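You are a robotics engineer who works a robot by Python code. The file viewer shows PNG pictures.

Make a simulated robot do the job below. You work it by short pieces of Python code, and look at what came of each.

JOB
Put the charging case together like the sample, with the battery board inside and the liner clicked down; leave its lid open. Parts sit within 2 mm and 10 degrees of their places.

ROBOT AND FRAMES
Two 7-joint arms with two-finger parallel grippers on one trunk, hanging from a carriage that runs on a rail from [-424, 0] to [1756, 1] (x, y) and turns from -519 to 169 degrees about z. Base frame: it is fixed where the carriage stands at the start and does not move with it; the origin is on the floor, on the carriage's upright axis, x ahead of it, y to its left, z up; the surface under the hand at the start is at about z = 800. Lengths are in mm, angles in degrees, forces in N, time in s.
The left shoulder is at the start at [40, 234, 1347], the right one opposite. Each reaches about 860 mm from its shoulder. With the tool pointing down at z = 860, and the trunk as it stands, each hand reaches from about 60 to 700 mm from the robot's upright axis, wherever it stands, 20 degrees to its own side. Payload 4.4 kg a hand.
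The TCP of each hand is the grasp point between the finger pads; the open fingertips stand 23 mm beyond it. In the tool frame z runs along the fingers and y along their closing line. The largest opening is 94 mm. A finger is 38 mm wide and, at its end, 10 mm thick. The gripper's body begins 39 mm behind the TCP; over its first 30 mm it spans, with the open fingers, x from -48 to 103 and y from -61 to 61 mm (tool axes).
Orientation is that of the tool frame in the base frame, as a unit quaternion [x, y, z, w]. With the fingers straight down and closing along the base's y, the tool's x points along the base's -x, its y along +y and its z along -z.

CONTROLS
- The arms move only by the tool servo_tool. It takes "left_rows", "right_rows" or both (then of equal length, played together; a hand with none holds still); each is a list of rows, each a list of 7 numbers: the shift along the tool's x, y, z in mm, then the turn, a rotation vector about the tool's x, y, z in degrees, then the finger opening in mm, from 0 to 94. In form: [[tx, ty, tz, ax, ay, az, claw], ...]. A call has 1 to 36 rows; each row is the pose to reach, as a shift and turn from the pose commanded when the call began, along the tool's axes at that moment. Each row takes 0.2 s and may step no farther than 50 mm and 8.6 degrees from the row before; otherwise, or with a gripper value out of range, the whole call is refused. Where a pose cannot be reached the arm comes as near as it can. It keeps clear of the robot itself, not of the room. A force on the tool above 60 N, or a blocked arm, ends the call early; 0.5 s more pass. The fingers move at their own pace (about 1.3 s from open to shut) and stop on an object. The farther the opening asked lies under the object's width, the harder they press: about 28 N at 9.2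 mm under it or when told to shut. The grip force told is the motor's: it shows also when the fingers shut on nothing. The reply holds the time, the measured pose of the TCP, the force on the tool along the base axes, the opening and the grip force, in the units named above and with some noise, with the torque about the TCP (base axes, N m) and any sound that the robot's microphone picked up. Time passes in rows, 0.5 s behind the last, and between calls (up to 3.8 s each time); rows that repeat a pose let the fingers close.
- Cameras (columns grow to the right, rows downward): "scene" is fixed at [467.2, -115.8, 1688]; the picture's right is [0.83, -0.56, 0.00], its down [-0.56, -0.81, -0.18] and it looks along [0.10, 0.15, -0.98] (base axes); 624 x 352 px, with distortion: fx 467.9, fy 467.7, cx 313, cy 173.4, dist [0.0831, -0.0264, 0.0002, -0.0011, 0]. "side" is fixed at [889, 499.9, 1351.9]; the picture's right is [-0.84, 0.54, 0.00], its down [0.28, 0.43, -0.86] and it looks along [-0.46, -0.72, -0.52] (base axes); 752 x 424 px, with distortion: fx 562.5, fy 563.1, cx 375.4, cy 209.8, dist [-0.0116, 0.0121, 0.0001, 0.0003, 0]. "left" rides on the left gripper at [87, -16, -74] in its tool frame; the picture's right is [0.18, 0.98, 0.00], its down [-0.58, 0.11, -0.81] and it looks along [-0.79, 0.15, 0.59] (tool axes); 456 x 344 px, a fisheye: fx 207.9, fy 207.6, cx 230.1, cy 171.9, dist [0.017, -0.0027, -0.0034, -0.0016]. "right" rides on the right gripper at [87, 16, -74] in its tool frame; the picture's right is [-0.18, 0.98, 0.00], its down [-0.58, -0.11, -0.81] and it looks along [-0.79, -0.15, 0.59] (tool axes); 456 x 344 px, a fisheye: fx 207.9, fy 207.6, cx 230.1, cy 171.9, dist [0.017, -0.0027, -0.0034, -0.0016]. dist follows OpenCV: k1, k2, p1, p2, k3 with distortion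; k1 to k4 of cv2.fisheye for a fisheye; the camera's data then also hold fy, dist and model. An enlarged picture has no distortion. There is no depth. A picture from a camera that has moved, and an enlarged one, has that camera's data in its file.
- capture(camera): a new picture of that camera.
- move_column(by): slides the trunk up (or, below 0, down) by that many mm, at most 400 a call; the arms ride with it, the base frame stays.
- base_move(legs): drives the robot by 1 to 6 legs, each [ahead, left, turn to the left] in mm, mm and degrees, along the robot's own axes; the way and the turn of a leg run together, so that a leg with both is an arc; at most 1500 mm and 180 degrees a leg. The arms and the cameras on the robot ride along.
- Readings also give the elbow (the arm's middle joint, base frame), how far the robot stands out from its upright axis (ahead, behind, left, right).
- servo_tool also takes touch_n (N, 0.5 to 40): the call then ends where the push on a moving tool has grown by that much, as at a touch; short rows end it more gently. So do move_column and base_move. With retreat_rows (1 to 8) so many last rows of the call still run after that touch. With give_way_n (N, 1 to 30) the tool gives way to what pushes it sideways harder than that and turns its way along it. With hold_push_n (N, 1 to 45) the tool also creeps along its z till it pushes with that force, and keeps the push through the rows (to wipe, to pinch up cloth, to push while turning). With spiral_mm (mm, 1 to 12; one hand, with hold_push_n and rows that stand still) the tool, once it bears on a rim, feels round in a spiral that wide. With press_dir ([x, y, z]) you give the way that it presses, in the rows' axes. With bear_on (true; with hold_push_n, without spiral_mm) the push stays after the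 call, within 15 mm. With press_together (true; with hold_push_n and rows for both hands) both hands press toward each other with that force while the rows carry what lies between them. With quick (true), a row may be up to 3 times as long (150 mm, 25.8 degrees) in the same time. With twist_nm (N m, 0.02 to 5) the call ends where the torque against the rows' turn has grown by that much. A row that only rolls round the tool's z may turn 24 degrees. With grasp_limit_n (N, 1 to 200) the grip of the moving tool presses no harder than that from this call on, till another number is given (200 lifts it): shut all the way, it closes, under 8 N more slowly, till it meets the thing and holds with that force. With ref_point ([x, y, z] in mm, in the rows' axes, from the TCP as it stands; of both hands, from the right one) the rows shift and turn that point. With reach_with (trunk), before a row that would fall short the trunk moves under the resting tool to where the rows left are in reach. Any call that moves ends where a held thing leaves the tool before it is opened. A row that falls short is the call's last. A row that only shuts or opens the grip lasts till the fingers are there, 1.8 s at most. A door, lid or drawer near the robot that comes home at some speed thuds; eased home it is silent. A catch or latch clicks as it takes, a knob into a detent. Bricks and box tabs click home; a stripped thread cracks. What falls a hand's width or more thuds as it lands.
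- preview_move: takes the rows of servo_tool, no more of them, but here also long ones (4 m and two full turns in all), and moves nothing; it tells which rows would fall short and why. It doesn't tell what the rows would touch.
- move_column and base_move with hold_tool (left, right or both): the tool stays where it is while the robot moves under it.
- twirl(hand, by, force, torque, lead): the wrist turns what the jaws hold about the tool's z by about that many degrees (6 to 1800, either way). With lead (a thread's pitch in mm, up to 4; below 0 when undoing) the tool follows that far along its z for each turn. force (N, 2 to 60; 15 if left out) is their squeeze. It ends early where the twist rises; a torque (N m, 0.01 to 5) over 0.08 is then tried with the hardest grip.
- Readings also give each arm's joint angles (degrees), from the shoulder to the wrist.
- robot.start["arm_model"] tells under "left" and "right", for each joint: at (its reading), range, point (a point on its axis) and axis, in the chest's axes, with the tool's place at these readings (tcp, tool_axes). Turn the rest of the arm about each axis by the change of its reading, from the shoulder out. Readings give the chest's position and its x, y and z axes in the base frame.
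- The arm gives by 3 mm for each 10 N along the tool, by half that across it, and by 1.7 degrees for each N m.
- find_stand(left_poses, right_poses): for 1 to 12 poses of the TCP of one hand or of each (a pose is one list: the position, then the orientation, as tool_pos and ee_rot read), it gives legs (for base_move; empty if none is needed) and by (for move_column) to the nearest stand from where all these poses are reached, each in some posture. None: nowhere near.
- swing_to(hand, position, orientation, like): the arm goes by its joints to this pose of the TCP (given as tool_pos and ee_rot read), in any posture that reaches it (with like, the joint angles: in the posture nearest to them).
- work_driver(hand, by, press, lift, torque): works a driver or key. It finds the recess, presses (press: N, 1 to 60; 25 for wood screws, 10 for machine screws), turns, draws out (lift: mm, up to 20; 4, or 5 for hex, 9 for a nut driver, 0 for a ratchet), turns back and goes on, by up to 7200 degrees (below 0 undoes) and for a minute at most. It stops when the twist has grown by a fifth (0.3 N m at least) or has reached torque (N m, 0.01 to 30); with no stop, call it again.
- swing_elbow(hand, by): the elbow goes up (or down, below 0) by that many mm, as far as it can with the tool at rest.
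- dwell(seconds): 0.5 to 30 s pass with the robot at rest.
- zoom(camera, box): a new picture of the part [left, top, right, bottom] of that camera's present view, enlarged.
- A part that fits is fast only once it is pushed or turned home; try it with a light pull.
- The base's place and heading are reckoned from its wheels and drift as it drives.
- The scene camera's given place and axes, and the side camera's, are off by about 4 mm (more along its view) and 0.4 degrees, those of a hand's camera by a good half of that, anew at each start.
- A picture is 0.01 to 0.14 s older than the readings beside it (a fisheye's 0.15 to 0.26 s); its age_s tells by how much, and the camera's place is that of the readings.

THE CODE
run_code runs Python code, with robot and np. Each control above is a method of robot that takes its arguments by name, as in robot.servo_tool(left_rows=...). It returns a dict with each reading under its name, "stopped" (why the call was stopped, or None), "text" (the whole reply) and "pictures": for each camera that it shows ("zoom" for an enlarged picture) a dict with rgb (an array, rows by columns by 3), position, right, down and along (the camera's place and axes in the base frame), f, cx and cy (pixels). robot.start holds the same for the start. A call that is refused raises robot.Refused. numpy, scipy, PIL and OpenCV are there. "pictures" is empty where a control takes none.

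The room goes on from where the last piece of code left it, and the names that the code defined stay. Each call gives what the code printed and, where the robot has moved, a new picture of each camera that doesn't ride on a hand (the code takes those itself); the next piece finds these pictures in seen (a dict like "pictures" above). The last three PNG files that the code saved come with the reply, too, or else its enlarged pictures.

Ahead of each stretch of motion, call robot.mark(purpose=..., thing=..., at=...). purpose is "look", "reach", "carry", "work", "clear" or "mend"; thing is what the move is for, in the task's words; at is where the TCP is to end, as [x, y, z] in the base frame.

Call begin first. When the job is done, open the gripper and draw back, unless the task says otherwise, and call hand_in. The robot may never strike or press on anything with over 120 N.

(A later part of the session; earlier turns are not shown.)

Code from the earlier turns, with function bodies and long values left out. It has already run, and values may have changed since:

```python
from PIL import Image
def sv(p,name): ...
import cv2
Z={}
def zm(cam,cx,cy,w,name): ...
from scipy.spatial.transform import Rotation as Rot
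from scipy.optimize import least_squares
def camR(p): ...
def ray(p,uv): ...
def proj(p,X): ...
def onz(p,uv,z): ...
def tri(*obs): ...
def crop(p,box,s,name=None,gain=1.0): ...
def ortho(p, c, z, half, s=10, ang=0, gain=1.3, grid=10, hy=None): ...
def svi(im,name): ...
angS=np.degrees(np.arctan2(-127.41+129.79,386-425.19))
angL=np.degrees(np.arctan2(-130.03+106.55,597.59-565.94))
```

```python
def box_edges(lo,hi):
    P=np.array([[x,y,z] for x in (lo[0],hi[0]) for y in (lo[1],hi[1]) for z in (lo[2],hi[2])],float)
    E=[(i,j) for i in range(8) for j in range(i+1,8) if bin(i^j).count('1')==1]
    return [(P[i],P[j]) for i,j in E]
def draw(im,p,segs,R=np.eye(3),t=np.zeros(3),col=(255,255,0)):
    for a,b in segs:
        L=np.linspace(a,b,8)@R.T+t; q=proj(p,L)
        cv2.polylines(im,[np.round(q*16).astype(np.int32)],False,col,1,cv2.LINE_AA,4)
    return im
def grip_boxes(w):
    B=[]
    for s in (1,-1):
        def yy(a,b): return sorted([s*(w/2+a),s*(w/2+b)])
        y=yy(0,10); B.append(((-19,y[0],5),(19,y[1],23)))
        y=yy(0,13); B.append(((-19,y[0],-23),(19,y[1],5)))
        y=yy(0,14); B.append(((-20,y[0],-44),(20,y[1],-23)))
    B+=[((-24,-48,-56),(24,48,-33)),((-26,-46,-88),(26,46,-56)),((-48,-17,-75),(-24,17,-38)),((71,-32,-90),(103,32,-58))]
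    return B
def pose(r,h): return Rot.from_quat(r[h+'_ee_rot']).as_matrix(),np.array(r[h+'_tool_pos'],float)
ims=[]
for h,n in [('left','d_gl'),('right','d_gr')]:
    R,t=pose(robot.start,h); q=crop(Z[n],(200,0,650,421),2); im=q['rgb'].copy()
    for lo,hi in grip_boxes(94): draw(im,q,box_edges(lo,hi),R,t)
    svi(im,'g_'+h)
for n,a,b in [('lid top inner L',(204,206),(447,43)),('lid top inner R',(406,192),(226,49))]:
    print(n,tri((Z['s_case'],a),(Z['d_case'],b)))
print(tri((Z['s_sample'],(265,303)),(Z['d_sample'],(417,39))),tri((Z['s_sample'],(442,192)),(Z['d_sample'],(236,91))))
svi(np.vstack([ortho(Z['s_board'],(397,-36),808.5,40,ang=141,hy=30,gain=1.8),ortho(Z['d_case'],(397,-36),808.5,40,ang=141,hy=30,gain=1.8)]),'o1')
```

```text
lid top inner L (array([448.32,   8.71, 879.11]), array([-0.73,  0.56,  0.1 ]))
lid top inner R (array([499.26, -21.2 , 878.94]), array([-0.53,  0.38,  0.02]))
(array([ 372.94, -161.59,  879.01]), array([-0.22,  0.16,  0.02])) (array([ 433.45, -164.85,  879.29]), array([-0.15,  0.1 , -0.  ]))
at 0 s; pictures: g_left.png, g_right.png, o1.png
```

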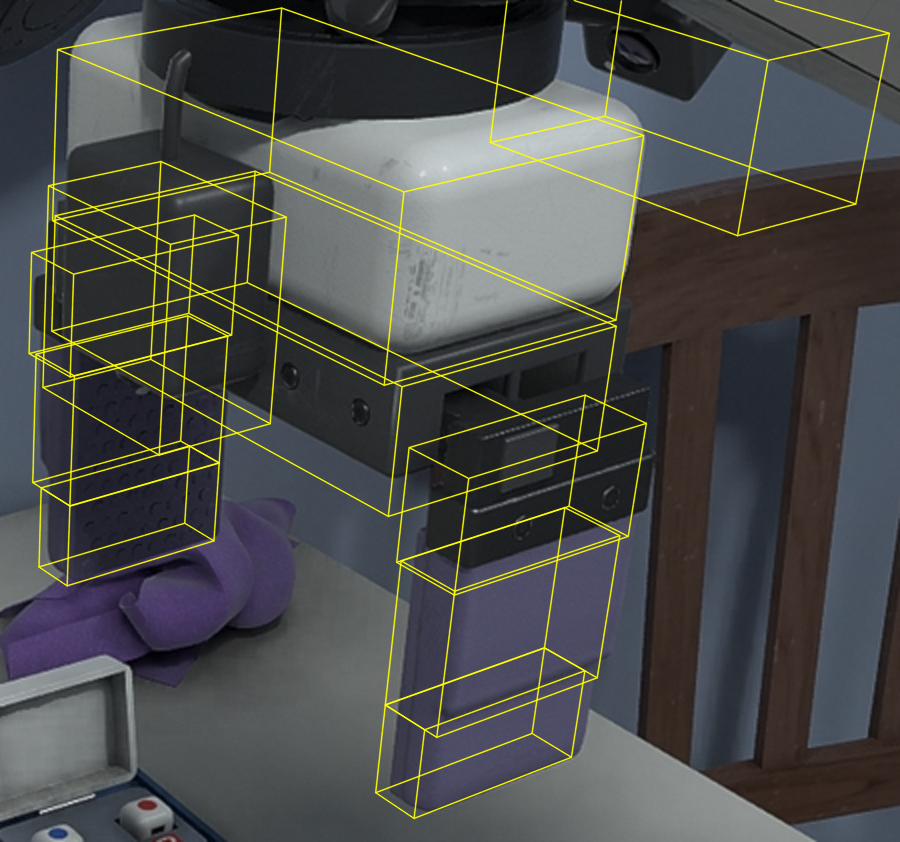

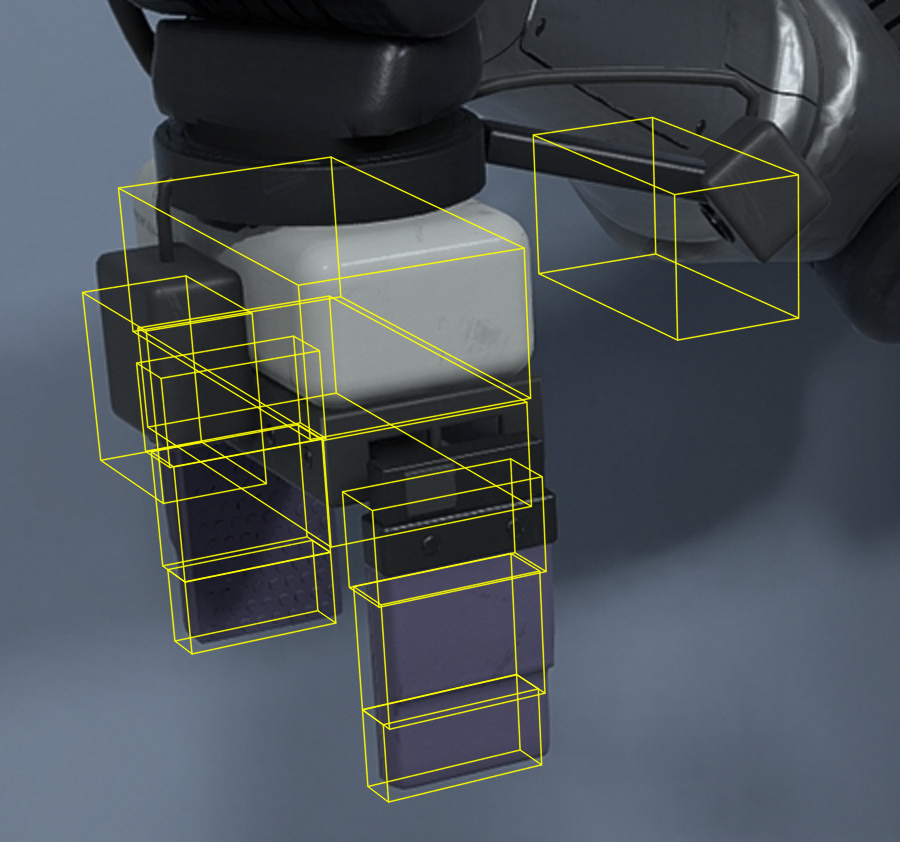

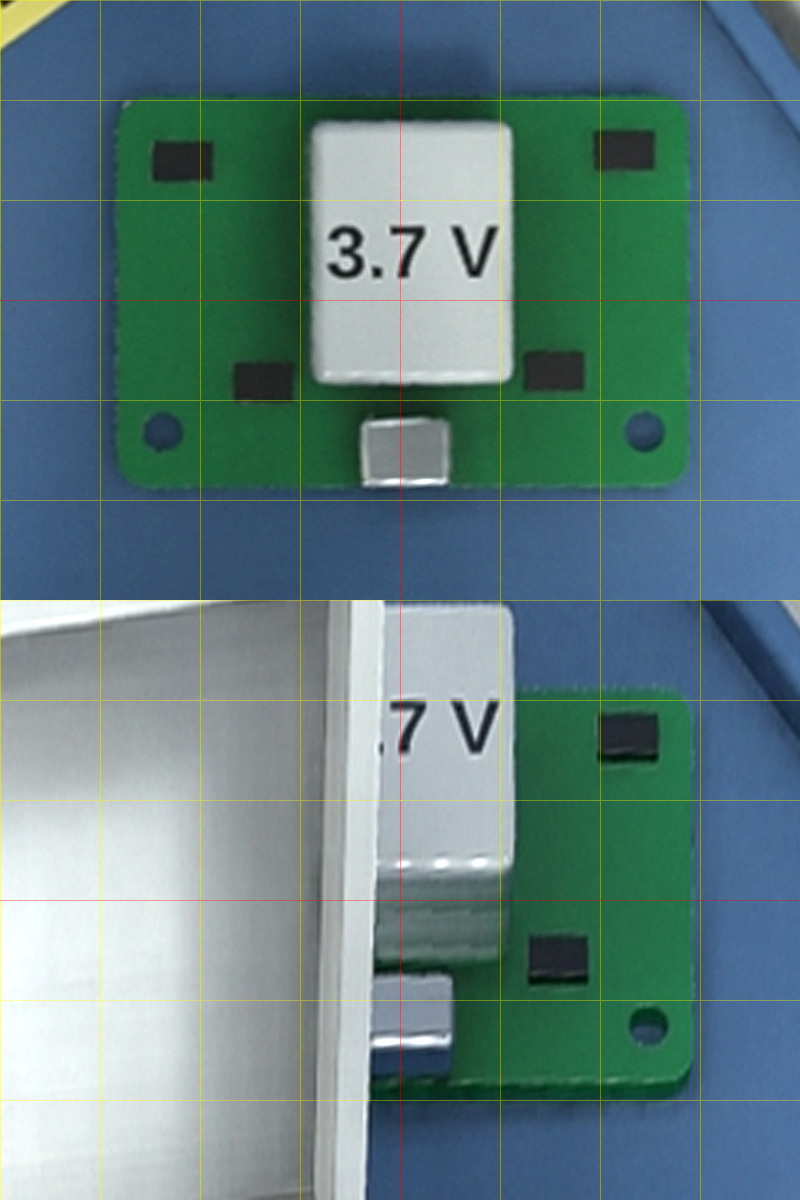

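```python
def contour_of(mask,step=6):
    cs,_=cv2.findContours(mask.astype(np.uint8),cv2.RETR_EXTERNAL,cv2.CHAIN_APPROX_NONE)
    c=max(cs,key=cv2.contourArea)[:,0,:].astype(float); return c[::step]
def rays(p,uv):
    return np.array(p['position'],float),np.array([ray(p,x)[1] for x in uv])
def masks(p):
    im=cv2.GaussianBlur(p['rgb'],(0,0),1.5).astype(float); r,g,b=im[...,0],im[...,1],im[...,2]
    return r,g,b
r,g,b=masks(Z['cL_s']); dotL=contour_of((b>1.75*g)&(b>90))
silL_s=np.array([(110,360),(120,315),(150,275),(200,225),(250,185),(290,175),(335,190),(380,235),(420,280),(487,410),(470,450),(420,503),(370,545),(310,571),(265,555),(215,510),(150,440),(120,400)],float)
stemL_s=np.array([(450,275),(500,232),(550,187),(580,160),(500,388),(550,347),(600,305),(660,254)],float)
endL_s=np.array([(610,144),(640,154),(667,180),(680,215)],float)
silL_d=np.array([(460,124),(420,135),(385,172),(345,225),(330,255),(395,415),(430,442),(462,462)],float)
stemL_d=np.array([(310,287),(250,350),(190,415),(145,465),(370,415),(310,478),(240,550)],float)
endL_d=np.array([(127,522),(150,550),(185,573)],float)
r,g,b=masks(Z['cR_s']); dotR_s=contour_of((r>1.5*g)&(r>90))
r,g,b=masks(Z['cR_d']); dotR_d=contour_of((r>1.5*g)&(r>90))
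silR_s=np.array([(360,240),(400,180),(440,135),(485,121),(530,131),(600,168),(680,222),(708,270),(717,330),(705,385),(665,440),(630,475),(585,490),(540,483),(480,452),(420,418)],float)
stemR_s=np.array([(335,298),(290,355),(250,408),(215,458),(385,430),(350,478),(315,525)],float)
endR_s=np.array([(202,505),(230,540),(275,552)],float)
winR_s=np.array([(511,335),(605,381),(576,425),(478,375)],float)
silR_d=np.array([(96,290),(115,230),(170,192),(300,160),(420,144),(490,160),(535,215),(555,290),(560,480),(500,520),(420,547),(320,558),(230,562),(170,538),(130,470),(108,370)],float)
stemR_d=np.array([(575,301),(620,284),(590,452),(650,425),(690,405)],float)
endR_d=np.array([(680,278),(715,310),(727,355)],float)
def head_res(o,D,R,t,sh):
    a=sh[:3];n=sh[3]
    ol=R.T@(o-t); Dl=D@R
    t0=-(Dl@ol); ts=t0[:,None]+np.linspace(-12,12,241)[None]
    P=ol+ts[...,None]*Dl[:,None,:]
    F=(np.abs(P/a)**n).sum(-1)**(1/n)
    return (F.min(1)-1)*8.5
def stem_res(o,D,R,t,sh,sg):
    ol=R.T@(o-t); Dl=D@R; c=np.array([sg*sh[4],sh[5]])
    d2=Dl[:,:2]/np.linalg.norm(Dl[:,:2],axis=1)[:,None]; w=c-ol[:2]
    return np.abs(d2[:,0]*w[1]-d2[:,1]*w[0])-sh[6]
def circ_res(o,D,R,t,c,z,rad):
    ol=R.T@(o-t); Dl=D@R; P=ol+Dl*((z-ol[2])/Dl[:,2])[:,None]
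    v=P[:,:2]-c; nv=np.linalg.norm(v,axis=1); u=v/nv[:,None]
    tang=np.c_[-u[:,1],u[:,0],0*nv]; nn=np.cross(Dl,tang); nn/=np.linalg.norm(nn,axis=1)[:,None]
    return (nv-rad)*np.abs((nn[:,:2]*u).sum(1))
def pt_res(o,D,R,t,P):
    W=P@R.T+t-o; return (W-D*(W*D).sum(1)[:,None]).ravel()
def bud_res(obs,R,t,sh,sg):
    out=[]
    for kind,(o,D) in obs:
        if kind=='head': out.append(head_res(o,D,R,t,sh))
        if kind=='stem': out.append(stem_res(o,D,R,t,sh,sg))
        if kind=='end': out.append(circ_res(o,D,R,t,np.array([sg*sh[4],sh[5]]),-sh[7]+0.3,sh[6]-0.2))
        if kind=='dot': out.append(circ_res(o,D,R,t,np.zeros(2),sh[2]+0.1,3.5)*np.sqrt(16/len(D)))
        if kind=='win': out.append(pt_res(o,D,R,t,np.array([[-3,-sh[1],sh[8]+1.5],[3,-sh[1],sh[8]+1.5],[3,-sh[1],sh[8]-1.5],[-3,-sh[1],sh[8]-1.5]])))
    return np.concatenate(out)
oL=[('head',rays(Z['cL_s'],silL_s)),('stem',rays(Z['cL_s'],stemL_s)),('end',rays(Z['cL_s'],endL_s)),('dot',rays(Z['cL_s'],dotL)),('head',rays(Z['cL_d'],silL_d)),('stem',rays(Z['cL_d'],stemL_d)),('end',rays(Z['cL_d'],endL_d))]
oR=[('head',rays(Z['cR_s'],silR_s)),('stem',rays(Z['cR_s'],stemR_s)),('end',rays(Z['cR_s'],endR_s)),('dot',rays(Z['cR_s'],dotR_s)),('win',rays(Z['cR_s'],winR_s)),('head',rays(Z['cR_d'],silR_d)),('stem',rays(Z['cR_d'],stemR_d)),('end',rays(Z['cR_d'],endR_d)),('dot',rays(Z['cR_d'],dotR_d))]
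sh0=np.array([9,8,7.5,4,4.8,3.7,3.1,24,1.5])
def frame(z,x):
    z=np.array(z,float);z/=np.linalg.norm(z);x=np.array(x,float);x=x-z*(x@z);x/=np.linalg.norm(x);return np.c_[x,np.cross(z,x),z]
best={}
for nm,obs,sg,z0,t0 in [('L',oL,1,(-.86,-.06,.5),(460,-67,815)),('R',oR,-1,(.75,.35,.5),(384,60,816))]:
    for roll in range(0,360,45):
        R0=frame(z0,(0,0,1))@Rot.from_euler('z',roll,degrees=True).as_matrix()
        s=least_squares(lambda x:bud_res(obs,Rot.from_rotvec(x[:3]).as_matrix()@R0,x[3:],sh0,sg),np.r_[0,0,0,t0],x_scale=[.1]*3+[1]*3,diff_step=None)
        R=Rot.from_rotvec(s.x[:3]).as_matrix()@R0
        print(nm,roll,round(s.cost,2),s.x[3:],'up in bud',R[2],'Z',R[:,2])
        if nm not in best or s.cost<best[nm][0]: best[nm]=(s.cost,R,s.x[3:])
```

```text
L 0 22.15 [468.1  -64.19 816.42] up in bud [-0.23  0.87  0.43] Z [-0.89 -0.16  0.43]
L 45 71.71 [467.55 -65.22 817.31] up in bud [ 0.82 -0.08  0.57] Z [-0.78  0.26  0.57]
L 90 15.09 [469.29 -64.17 819.08] up in bud [-0.78  0.49  0.38] Z [-0.91 -0.18  0.38]
L 135 15.09 [469.29 -64.17 819.08] up in bud [-0.78  0.49  0.38] Z [-0.91 -0.18  0.38]
L 180 15.09 [469.29 -64.17 819.08] up in bud [-0.78  0.49  0.38] Z [-0.91 -0.18  0.38]
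L 225 22.46 [468.45 -64.43 818.64] up in bud [-0.81  0.45  0.36] Z [-0.92 -0.14  0.36]
L 270 19.14 [468.57 -64.43 818.55] up in bud [-0.82  0.47  0.32] Z [-0.93 -0.18  0.32]
L 315 22.15 [468.11 -64.17 816.47] up in bud [-0.24  0.87  0.43] Z [-0.89 -0.17  0.43]
R 0 12.0 [383.2   61.72 817.54] up in bud [-0.49 -0.76  0.43] Z [0.86 0.27 0.43]
R 45 12.0 [383.2   61.72 817.54] up in bud [-0.49 -0.76  0.43] Z [0.86 0.27 0.43]
R 90 12.0 [383.2   61.72 817.54] up in bud [-0.49 -0.76  0.43] Z [0.86 0.27 0.43]
R 135 12.0 [383.2   61.72 817.54] up in bud [-0.49 -0.76  0.43] Z [0.86 0.27 0.43]
R 180 12.0 [383.2   61.72 817.54] up in bud [-0.49 -0.76  0.43] Z [0.86 0.27 0.43]
R 225 12.0 [383.2   61.72 817.54] up in bud [-0.49 -0.76  0.43] Z [0.86 0.27 0.43]
R 270 12.0 [383.2   61.72 817.54] up in bud [-0.49 -0.76  0.43] Z [0.86 0.27 0.43]
R 315 12.0 [383.2   61.72 817.54] up in bud [-0.49 -0.76  0.43] Z [0.86 0.27 0.43]
at 0 s; pictures: none, as the robot has not moved
```

```python
silS_dL=np.array([(161,265),(166,228),(195,201),(240,188),(285,182),(325,193),(352,220),(371,258),(373,295),(166,305)],float)
silS_dR=np.array([(511,155),(516,118),(545,90),(590,77),(635,71),(672,83),(700,110),(718,145),(720,180),(517,195)],float)
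silS_sL=np.array([(463,270),(475,237),(520,207),(560,184),(592,182),(620,205),(645,248),(656,280),(640,315),(595,346),(555,368),(522,366),(495,340),(473,303)],float)
r,g,b=masks(Z['cS_d']); dSL_d=contour_of((b>1.5*g)&(b>120)&(np.arange(660)[:,None]<260)&(np.arange(660)[:,None]>180)&(np.arange(900)[None]<330)&(np.arange(900)[None]>200)); dSR_d=contour_of((r>1.5*g)&(r>90)&(np.arange(660)[:,None]<160))
r,g,b=masks(Z['cS_s']); yy,xx=np.mgrid[:750,:810]; dSL_s=contour_of((b>1.4*g)&(np.hypot(xx-558,yy-277)<50)); dSR_s=contour_of((r>1.4*g)&(np.hypot(xx-229,yy-477)<50))
oSL=[('head',rays(Z['cS_d'],silS_dL)),('head',rays(Z['cS_s'],silS_sL)),('dot',rays(Z['cS_d'],dSL_d)),('dot',rays(Z['cS_s'],dSL_s)),('win',rays(Z['cS_d'],[(283,314),(337,298),(336,324),(284,341)]))]
oSR=[('head',rays(Z['cS_d'],silS_dR)),('dot',rays(Z['cS_d'],dSR_d)),('dot',rays(Z['cS_s'],dSR_s)),('win',rays(Z['cS_d'],[(634,199),(687,184),(686,210),(634,226)]))]
def shift(obs,d):
    return [(k,(o+(d if o[0]>800 else 0),D)) for k,(o,D) in obs]
RS=Rot.from_euler('z',angS,degrees=True).as_matrix(); ep=np.array([-.79,.61,.1])
def unpack(x,RL0):
    return x[:9],Rot.from_rotvec(x[9:12]).as_matrix()@RL0,x[12:15],Rot.from_rotvec(x[15:18]).as_matrix()@best['R'][1],x[18:21],x[21:24],x[24:27],x[27]
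def allres(x,RL0):
    sh,RL,tL,RR,tR,tSL,tSR,e=unpack(x,RL0)
    return np.r_[bud_res(shift(oL,e*ep),RL,tL,sh,1),bud_res(shift(oR,e*ep),RR,tR,sh,-1),bud_res(shift(oSL,e*ep),RS,tSL,sh,1),bud_res(shift(oSR,e*ep),RS,tSR,sh,-1)]
sols=[]
for up in [(-.23,.87,.43),(-.78,.49,.38),(.82,-.08,.57),(.5,.7,.5),(0,.87,.5),(.6,-.6,.5)]:
    B=frame((0,0,1),up); RL0=frame((-.86,-.06,.5),(0,0,1))@B.T
    s=least_squares(allres,np.r_[sh0,0,0,0,468,-64,817,0,0,0,best['R'][2],425.2,-129.8,834.3,386,-127.4,834.3,0.4],args=(RL0,),x_scale=[1]*9+([.1]*3+[1]*3)*2+[1]*7,max_nfev=40)
    sh,RL,tL,RR,tR,tSL,tSR,e=unpack(s.x,RL0); sols.append((s.cost,unpack(s.x,RL0)))
    print(round(s.cost,2),sh,'L',tL,RL[2],RL[:,2],'R',tR,RR[2],RR[:,2],tSL,round(e,2))
sh,RL,tL,RR,tR,tSL,tSR,e=min(sols,key=lambda a:a[0])[1]
def bud_pts(sh,sg):
    u=np.random.RandomState(0).randn(3000,3); u/=((np.abs(u)**sh[3]).sum(1)**(1/sh[3]))[:,None]; H=u*sh[:3]
    a=np.linspace(0,2*np.pi,40); c=np.c_[sg*sh[4]+sh[6]*np.cos(a),sh[5]+sh[6]*np.sin(a)]
    S=np.r_[np.c_[c,0*a-4],np.c_[c,0*a-sh[7]]]; Dt=np.c_[3.5*np.cos(a),3.5*np.sin(a),0*a+sh[2]]
    W=np.array([[-3,-sh[1],sh[8]+1.5],[3,-sh[1],sh[8]+1.5],[3,-sh[1],sh[8]-1.5],[-3,-sh[1],sh[8]-1.5]])
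    return H,S,Dt,W
def draw_bud(p,R,t,sg,im=None):
    im=p['rgb'].copy() if im is None else im
    for P,col in zip(bud_pts(sh,sg),[(255,255,0),(255,128,0),(0,255,0),(255,0,255)]):
        h=cv2.convexHull(np.round(proj(p,P@R.T+t)*16).astype(np.int32)); cv2.polylines(im,[h],True,col,1,cv2.LINE_AA,4)
    return im
svi(np.hstack([draw_bud(Z['cL_s'],RL,tL,1)[:660],draw_bud(Z['cL_d'],RL,tL-e*ep,1)]),'f1'); svi(np.hstack([draw_bud(Z['cR_s'],RR,tR,-1),draw_bud(Z['cR_d'],RR,tR-e*ep,-1)]),'f2')
for R,t,sg in [(RL,tL,1),(RR,tR,-1)]:
    H,S,_,_=bud_pts(sh,sg); print('lowest',(H@R.T+t)[:,2].min(),(S@R.T+t)[:,2].min())
```

```text
19.12 [ 9.    8.08  7.14  3.42  4.49  3.18  3.02 21.9   0.61] L [468.03 -64.61 815.21] [-0.08  0.91  0.41] [-0.9  -0.13  0.41] R [383.29  61.8  817.46] [-0.51 -0.77  0.39] [0.89 0.25 0.39] [ 425.18 -129.82  834.54] -0.15
7.07 [ 8.62  7.92  6.56  4.32  3.1   4.25  3.08 20.82 -0.01] L [469.1  -64.51 817.3 ] [-0.86  0.4   0.32] [-0.93 -0.17  0.32] R [383.52  61.97 817.91] [-0.56 -0.76  0.33] [0.92 0.23 0.33] [ 425.18 -129.82  835.02] -0.2
22.35 [ 8.92  8.05  7.21  3.48  5.07  2.61  3.   22.3   0.7 ] L [468.2  -64.76 815.26] [0.19 0.9  0.38] [-0.91 -0.15  0.38] R [383.42  61.68 817.33] [-0.48 -0.77  0.42] [0.87 0.25 0.42] [ 425.26 -129.88  834.45] -0.37
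19.69 [ 8.97  8.06  7.08  3.49  4.45  3.08  3.06 22.71  0.56] L [468.15 -64.59 815.25] [-0.1   0.93  0.36] [-0.92 -0.15  0.36] R [383.43  61.81 817.51] [-0.51 -0.76  0.4 ] [0.88 0.24 0.4 ] [ 425.21 -129.85  834.58] -0.25
19.69 [ 8.98  8.06  7.09  3.48  4.49  3.05  3.06 22.7   0.56] L [468.15 -64.61 815.18] [-0.07  0.93  0.36] [-0.92 -0.14  0.36] R [383.43  61.8  817.5 ] [-0.51 -0.76  0.4 ] [0.88 0.24 0.4 ] [ 425.22 -129.85  834.58] -0.25
2.54 [ 8.82  7.98  6.45  3.94  4.5   3.4   3.08 20.39 -0.03] L [468.83 -64.55 815.05] [0.01 0.9  0.44] [-0.89 -0.12  0.44] R [383.72  61.8  817.68] [-0.51 -0.78  0.36] [0.9  0.24 0.36] [ 425.25 -129.86  835.13] -0.33
lowest 806.3707031426615 806.4859306479985
lowest 807.5928762676123 807.018797776856
at 0 s; pictures: f1.png, f2.png
```

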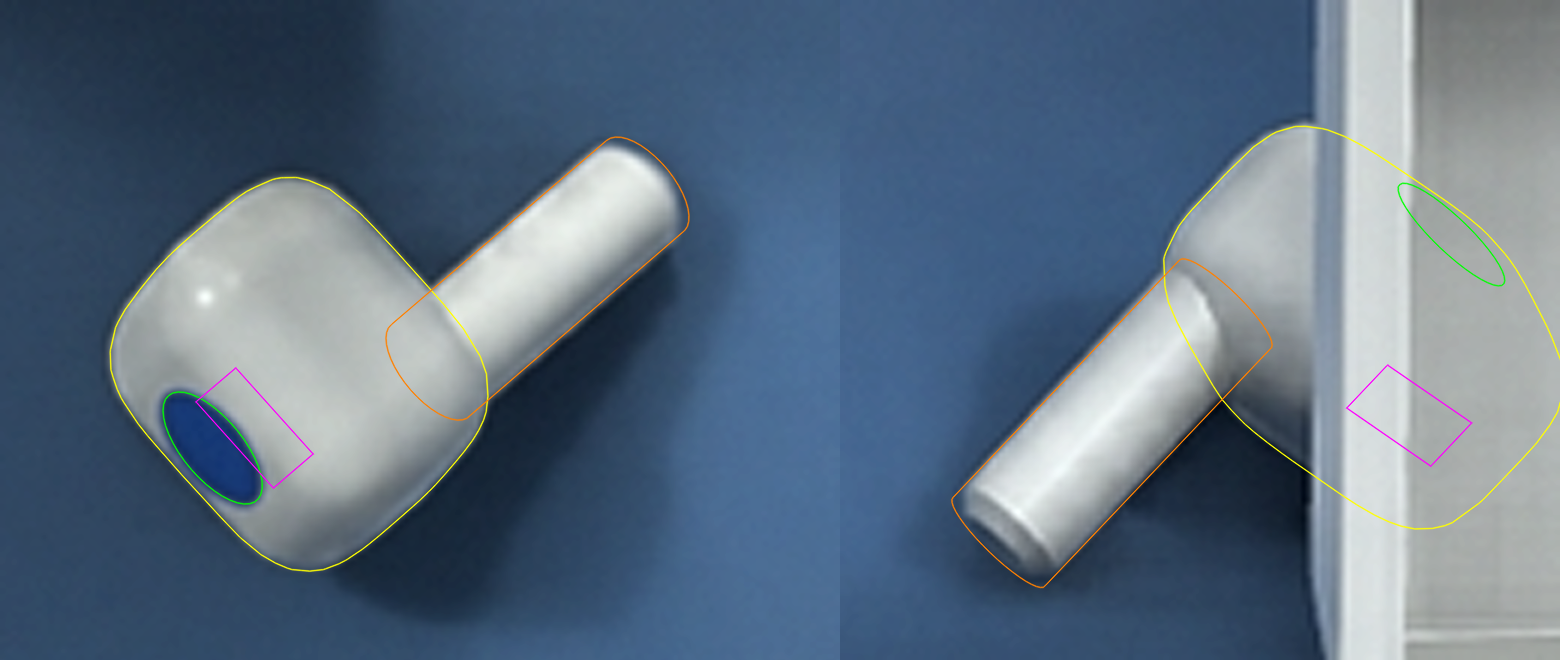

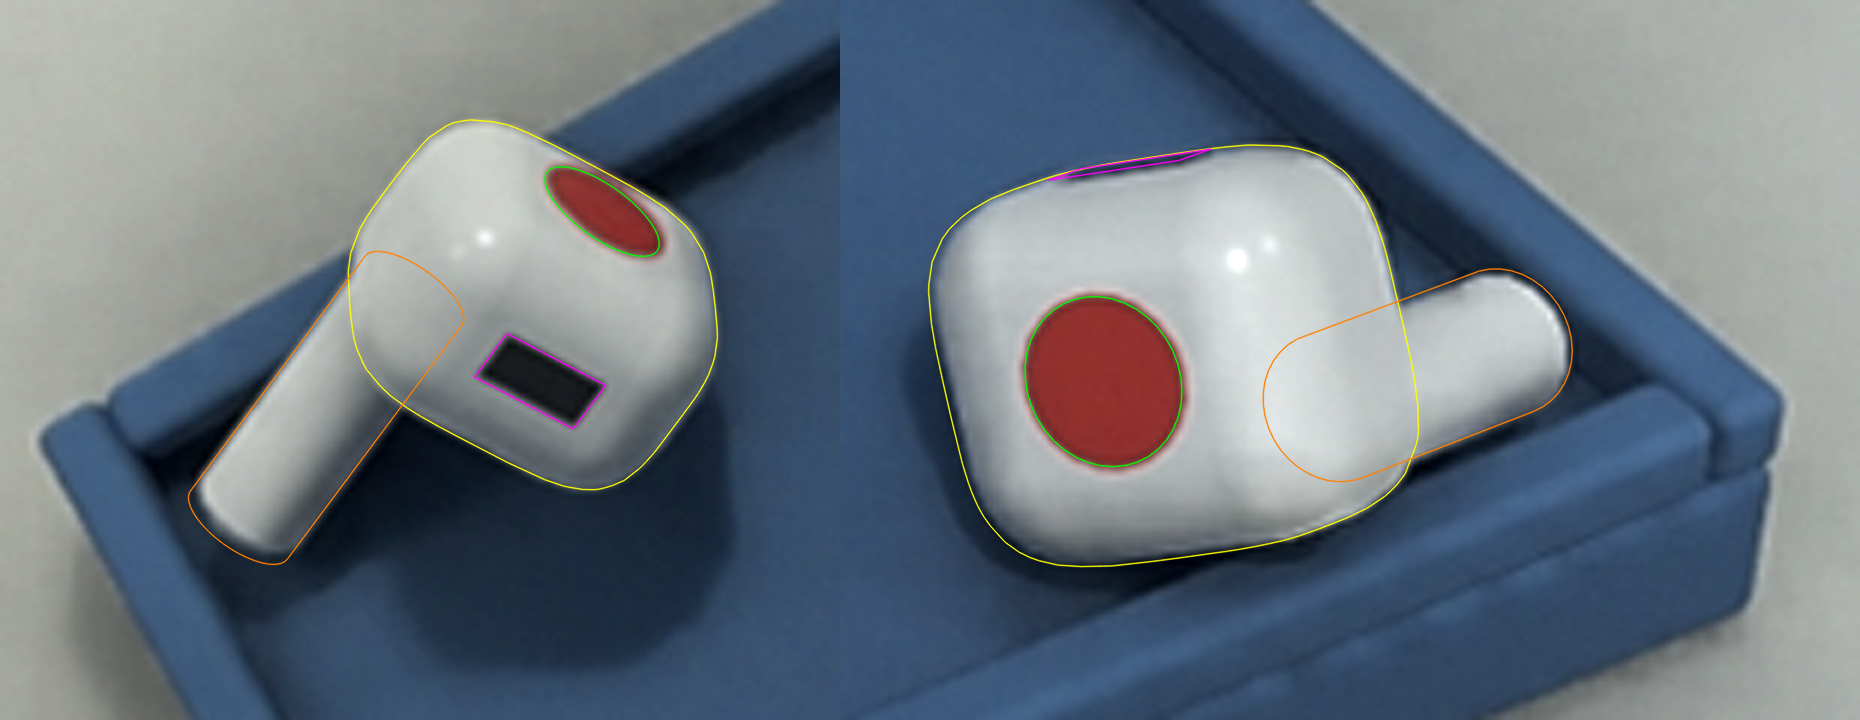

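```python
for i in range(3):
    r=robot.capture(camera='left'); print(r['text'][:300].replace('\n',' | '), r['pictures']['left']['position'])
print([k for k in r])
def zb(cam,box,name):
    r=robot.zoom(camera=cam,box=[float(b) for b in box]); p=r['pictures']['zoom']; Z[name]=p; return p
for h in ['left','right']:
    a=zb(h,(75,85,205,205),h+'_fa'); b=zb(h,(255,85,385,205),h+'_fb'); print({k:v for k,v in a.items() if k!='rgb'},a['rgb'].shape)
    svi(cv2.resize(np.clip(np.hstack([a['rgb'],b['rgb']])*1.6,0,255).astype(np.uint8),None,fx=1.7,fy=1.7,interpolation=cv2.INTER_CUBIC),h+'_f')
a=zb('left',(62,0,142,60),'left_t0'); b=zb('right',(265,3,365,78),'right_t0'); print({k:v for k,v in a.items() if k!='rgb'})
svi(cv2.resize(np.clip(np.hstack([a['rgb'],b['rgb']])*1.6,0,255).astype(np.uint8),None,fx=2,fy=2,interpolation=cv2.INTER_CUBIC),'t0')
```

```text
taken [ 508.9  161.7 1209.1]
taken [ 508.9  161.7 1209.1]
taken [ 508.9  161.7 1209.1]
['stopped', 'text', 'taken', 'pictures']
{'position': array([ 508.9,  161.7, 1209.1]), 'right': array([-0.19,  0.98, -0.  ]), 'down': array([0.58, 0.11, 0.81]), 'along': array([ 0.79,  0.15, -0.59]), 'f': 526.6, 'cx': 520.2, 'cy': 321.7, 'age_s': 0.165} (456, 456, 3)
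{'position': array([ 481.2, -182.9, 1143.9]), 'right': array([0.18, 0.98, 0.  ]), 'down': array([ 0.58, -0.11,  0.81]), 'along': array([ 0.79, -0.15, -0.59]), 'f': 526.6, 'cx': 520.2, 'cy': 321.7, 'age_s': 0.221} (456, 456, 3)
{'position': array([ 508.9,  161.7, 1209.1]), 'right': array([-0.19,  0.98, -0.  ]), 'down': array([0.58, 0.11, 0.81]), 'along': array([ 0.79,  0.15, -0.59]), 'f': 277.4, 'cx': 594.7, 'cy': 594.7, 'age_s': 0.165}
at 0 s; pictures: left_f.png, right_f.png, t0.png
```

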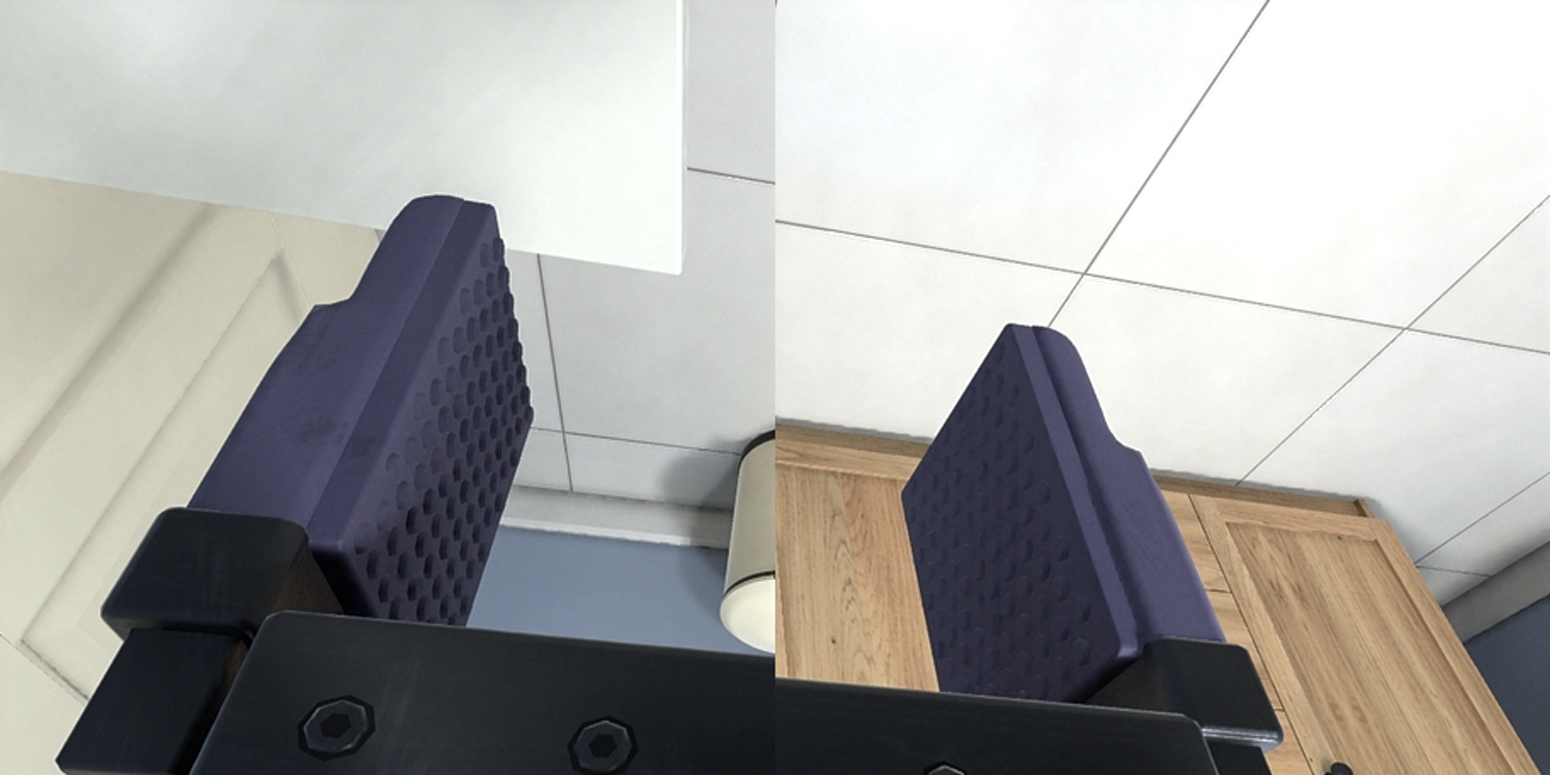

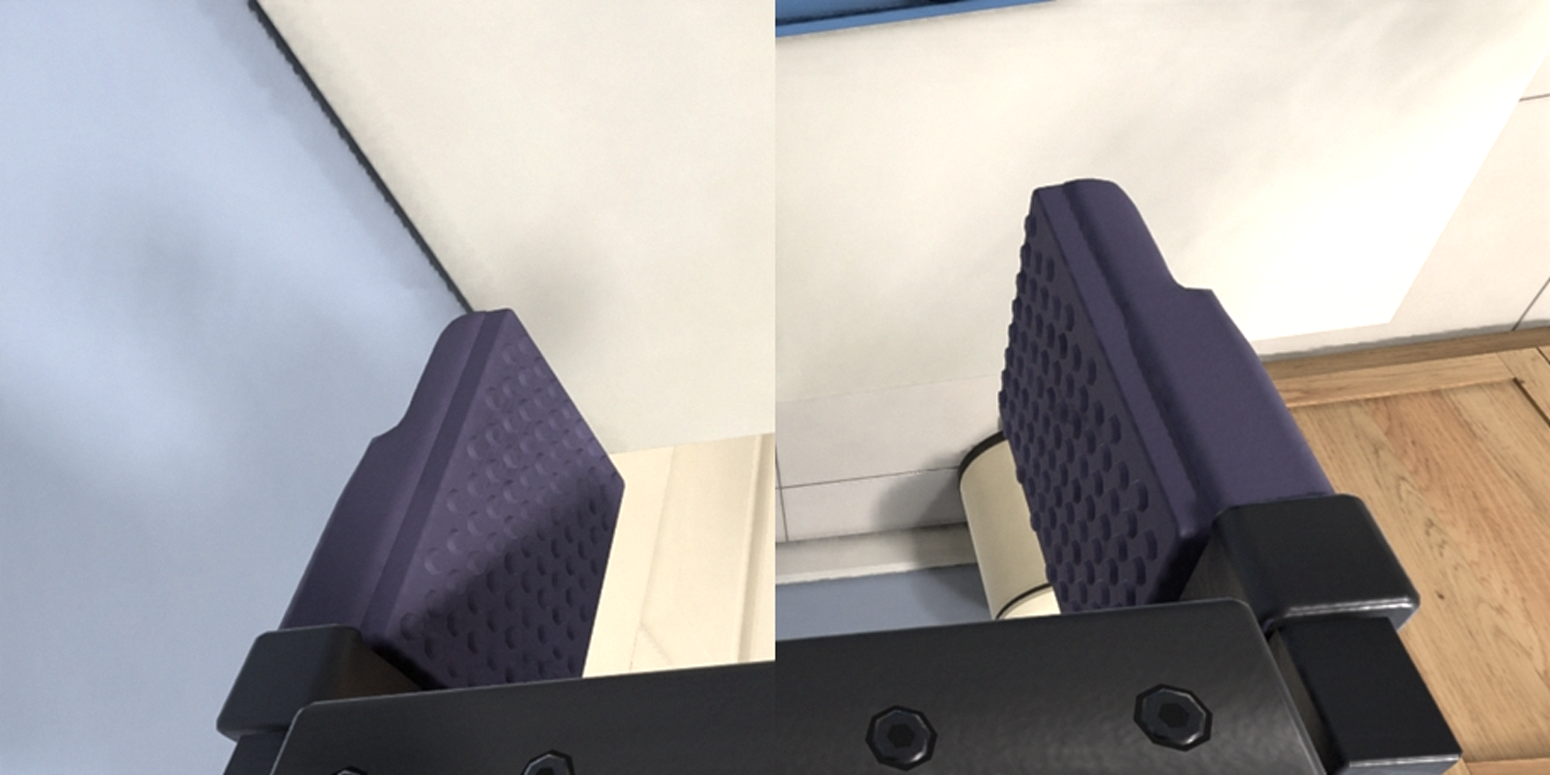

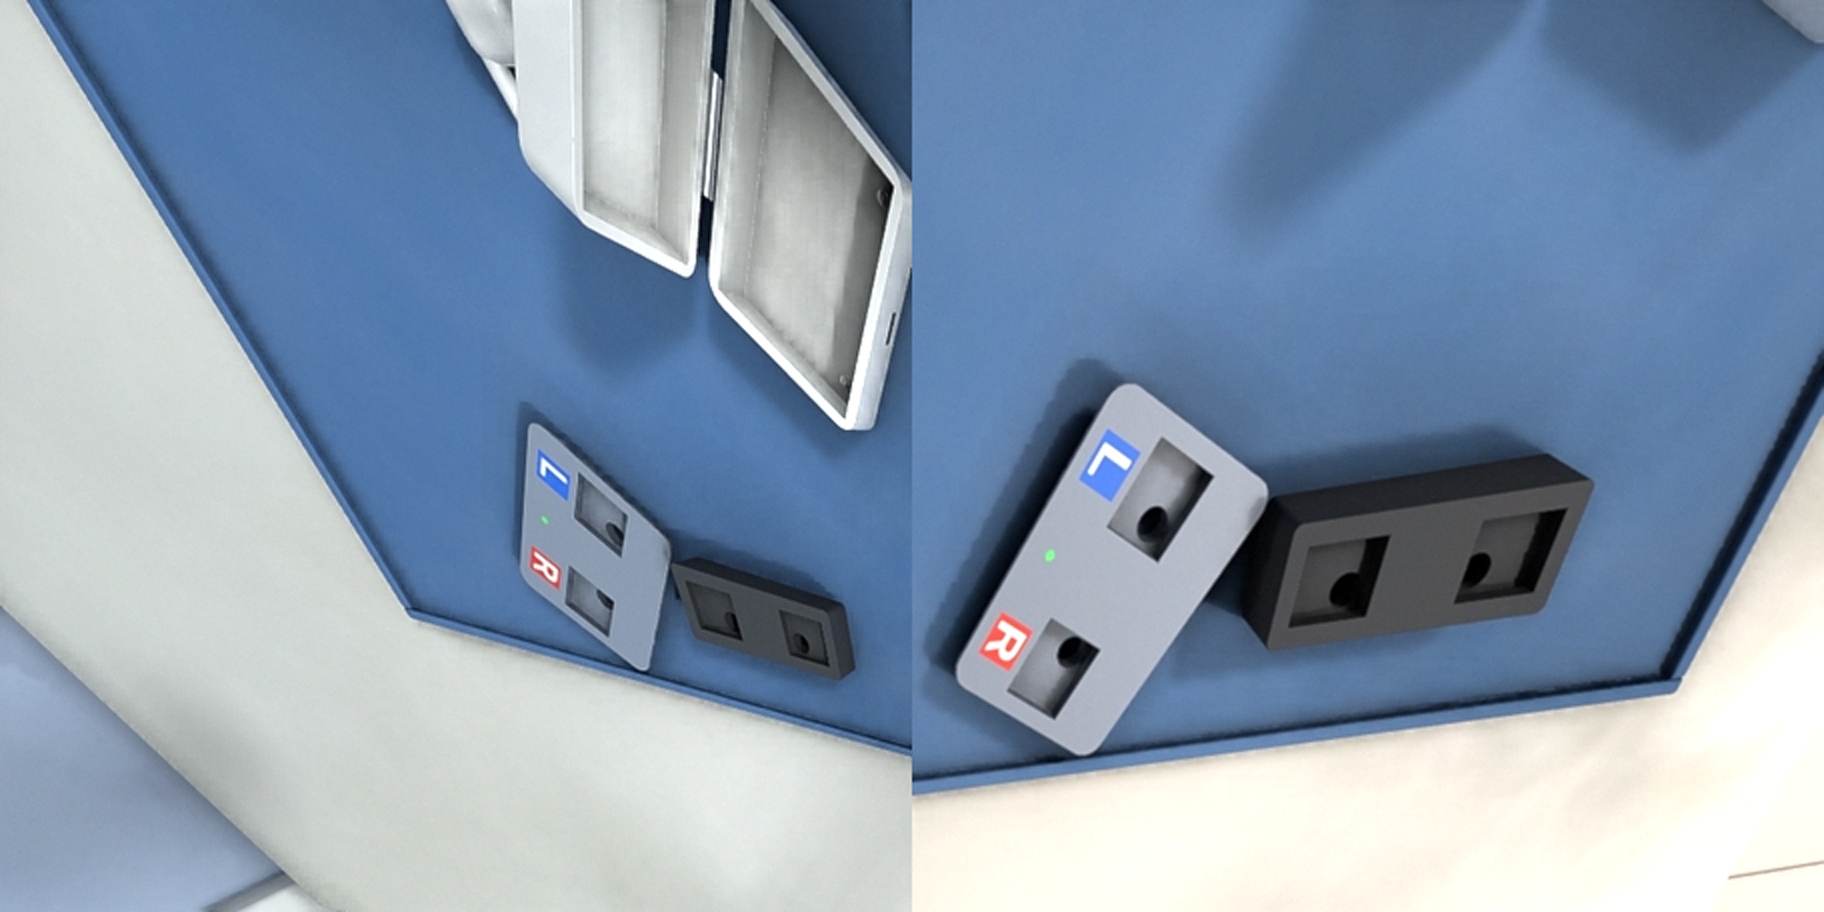

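```python
SZ={'scene':(624,352),'side':(752,424),'left':(456,344),'right':(456,344)}
def look(cam,X,w,name,sq=False):
    p=robot.capture(camera=cam)['pictures'][cam] if cam in('left','right') else robot.start['pictures'][cam]
    u,v=proj(p,X)[0]; W,H=SZ[cam]; h=w if sq else w*H/W
    u=np.clip(u,w/2,W-w/2); v=np.clip(v,h/2,H-h/2)
    q=zb(cam,(u-w/2,v-h/2,u+w/2,v+h/2),name); q['cam']=cam; return q
def tp(r,h,x):
    R,t=pose(r,h); return R@np.array(x,float)+t
s0=robot.start
def G(im,g=1.6): return np.clip(im*g,0,255).astype(np.uint8)
a=look('side',tp(s0,'left',(0,-47,15)),126,'k1'); b=look('side',tp(s0,'left',(0,50,15)),126,'k2'); c=look('side',tp(s0,'right',(0,0,12)),126,'k3')
svi(np.vstack([G(a['rgb']),G(b['rgb']),G(c['rgb'])]),'k_side')
a=look('scene',tp(s0,'left',(0,50,10)),104,'k4'); b=look('scene',tp(s0,'right',(0,50,10)),104,'k5')
svi(np.vstack([G(a['rgb']),G(b['rgb'])]),'k_scene')
ims=[]
for h in ['left','right']:
    a=zb(h,(100,185,190,245),h+'_sa'); b=zb(h,(265,185,355,245),h+'_sb'); ims.append(np.hstack([G(a['rgb'],2.5),G(b['rgb'],2.5)])); print(a['rgb'].shape)
svi(np.vstack(ims),'k_screws')
```

```text
(456, 456, 3)
(456, 456, 3)
at 0 s; pictures: k_side.png, k_scene.png, k_screws.png
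```

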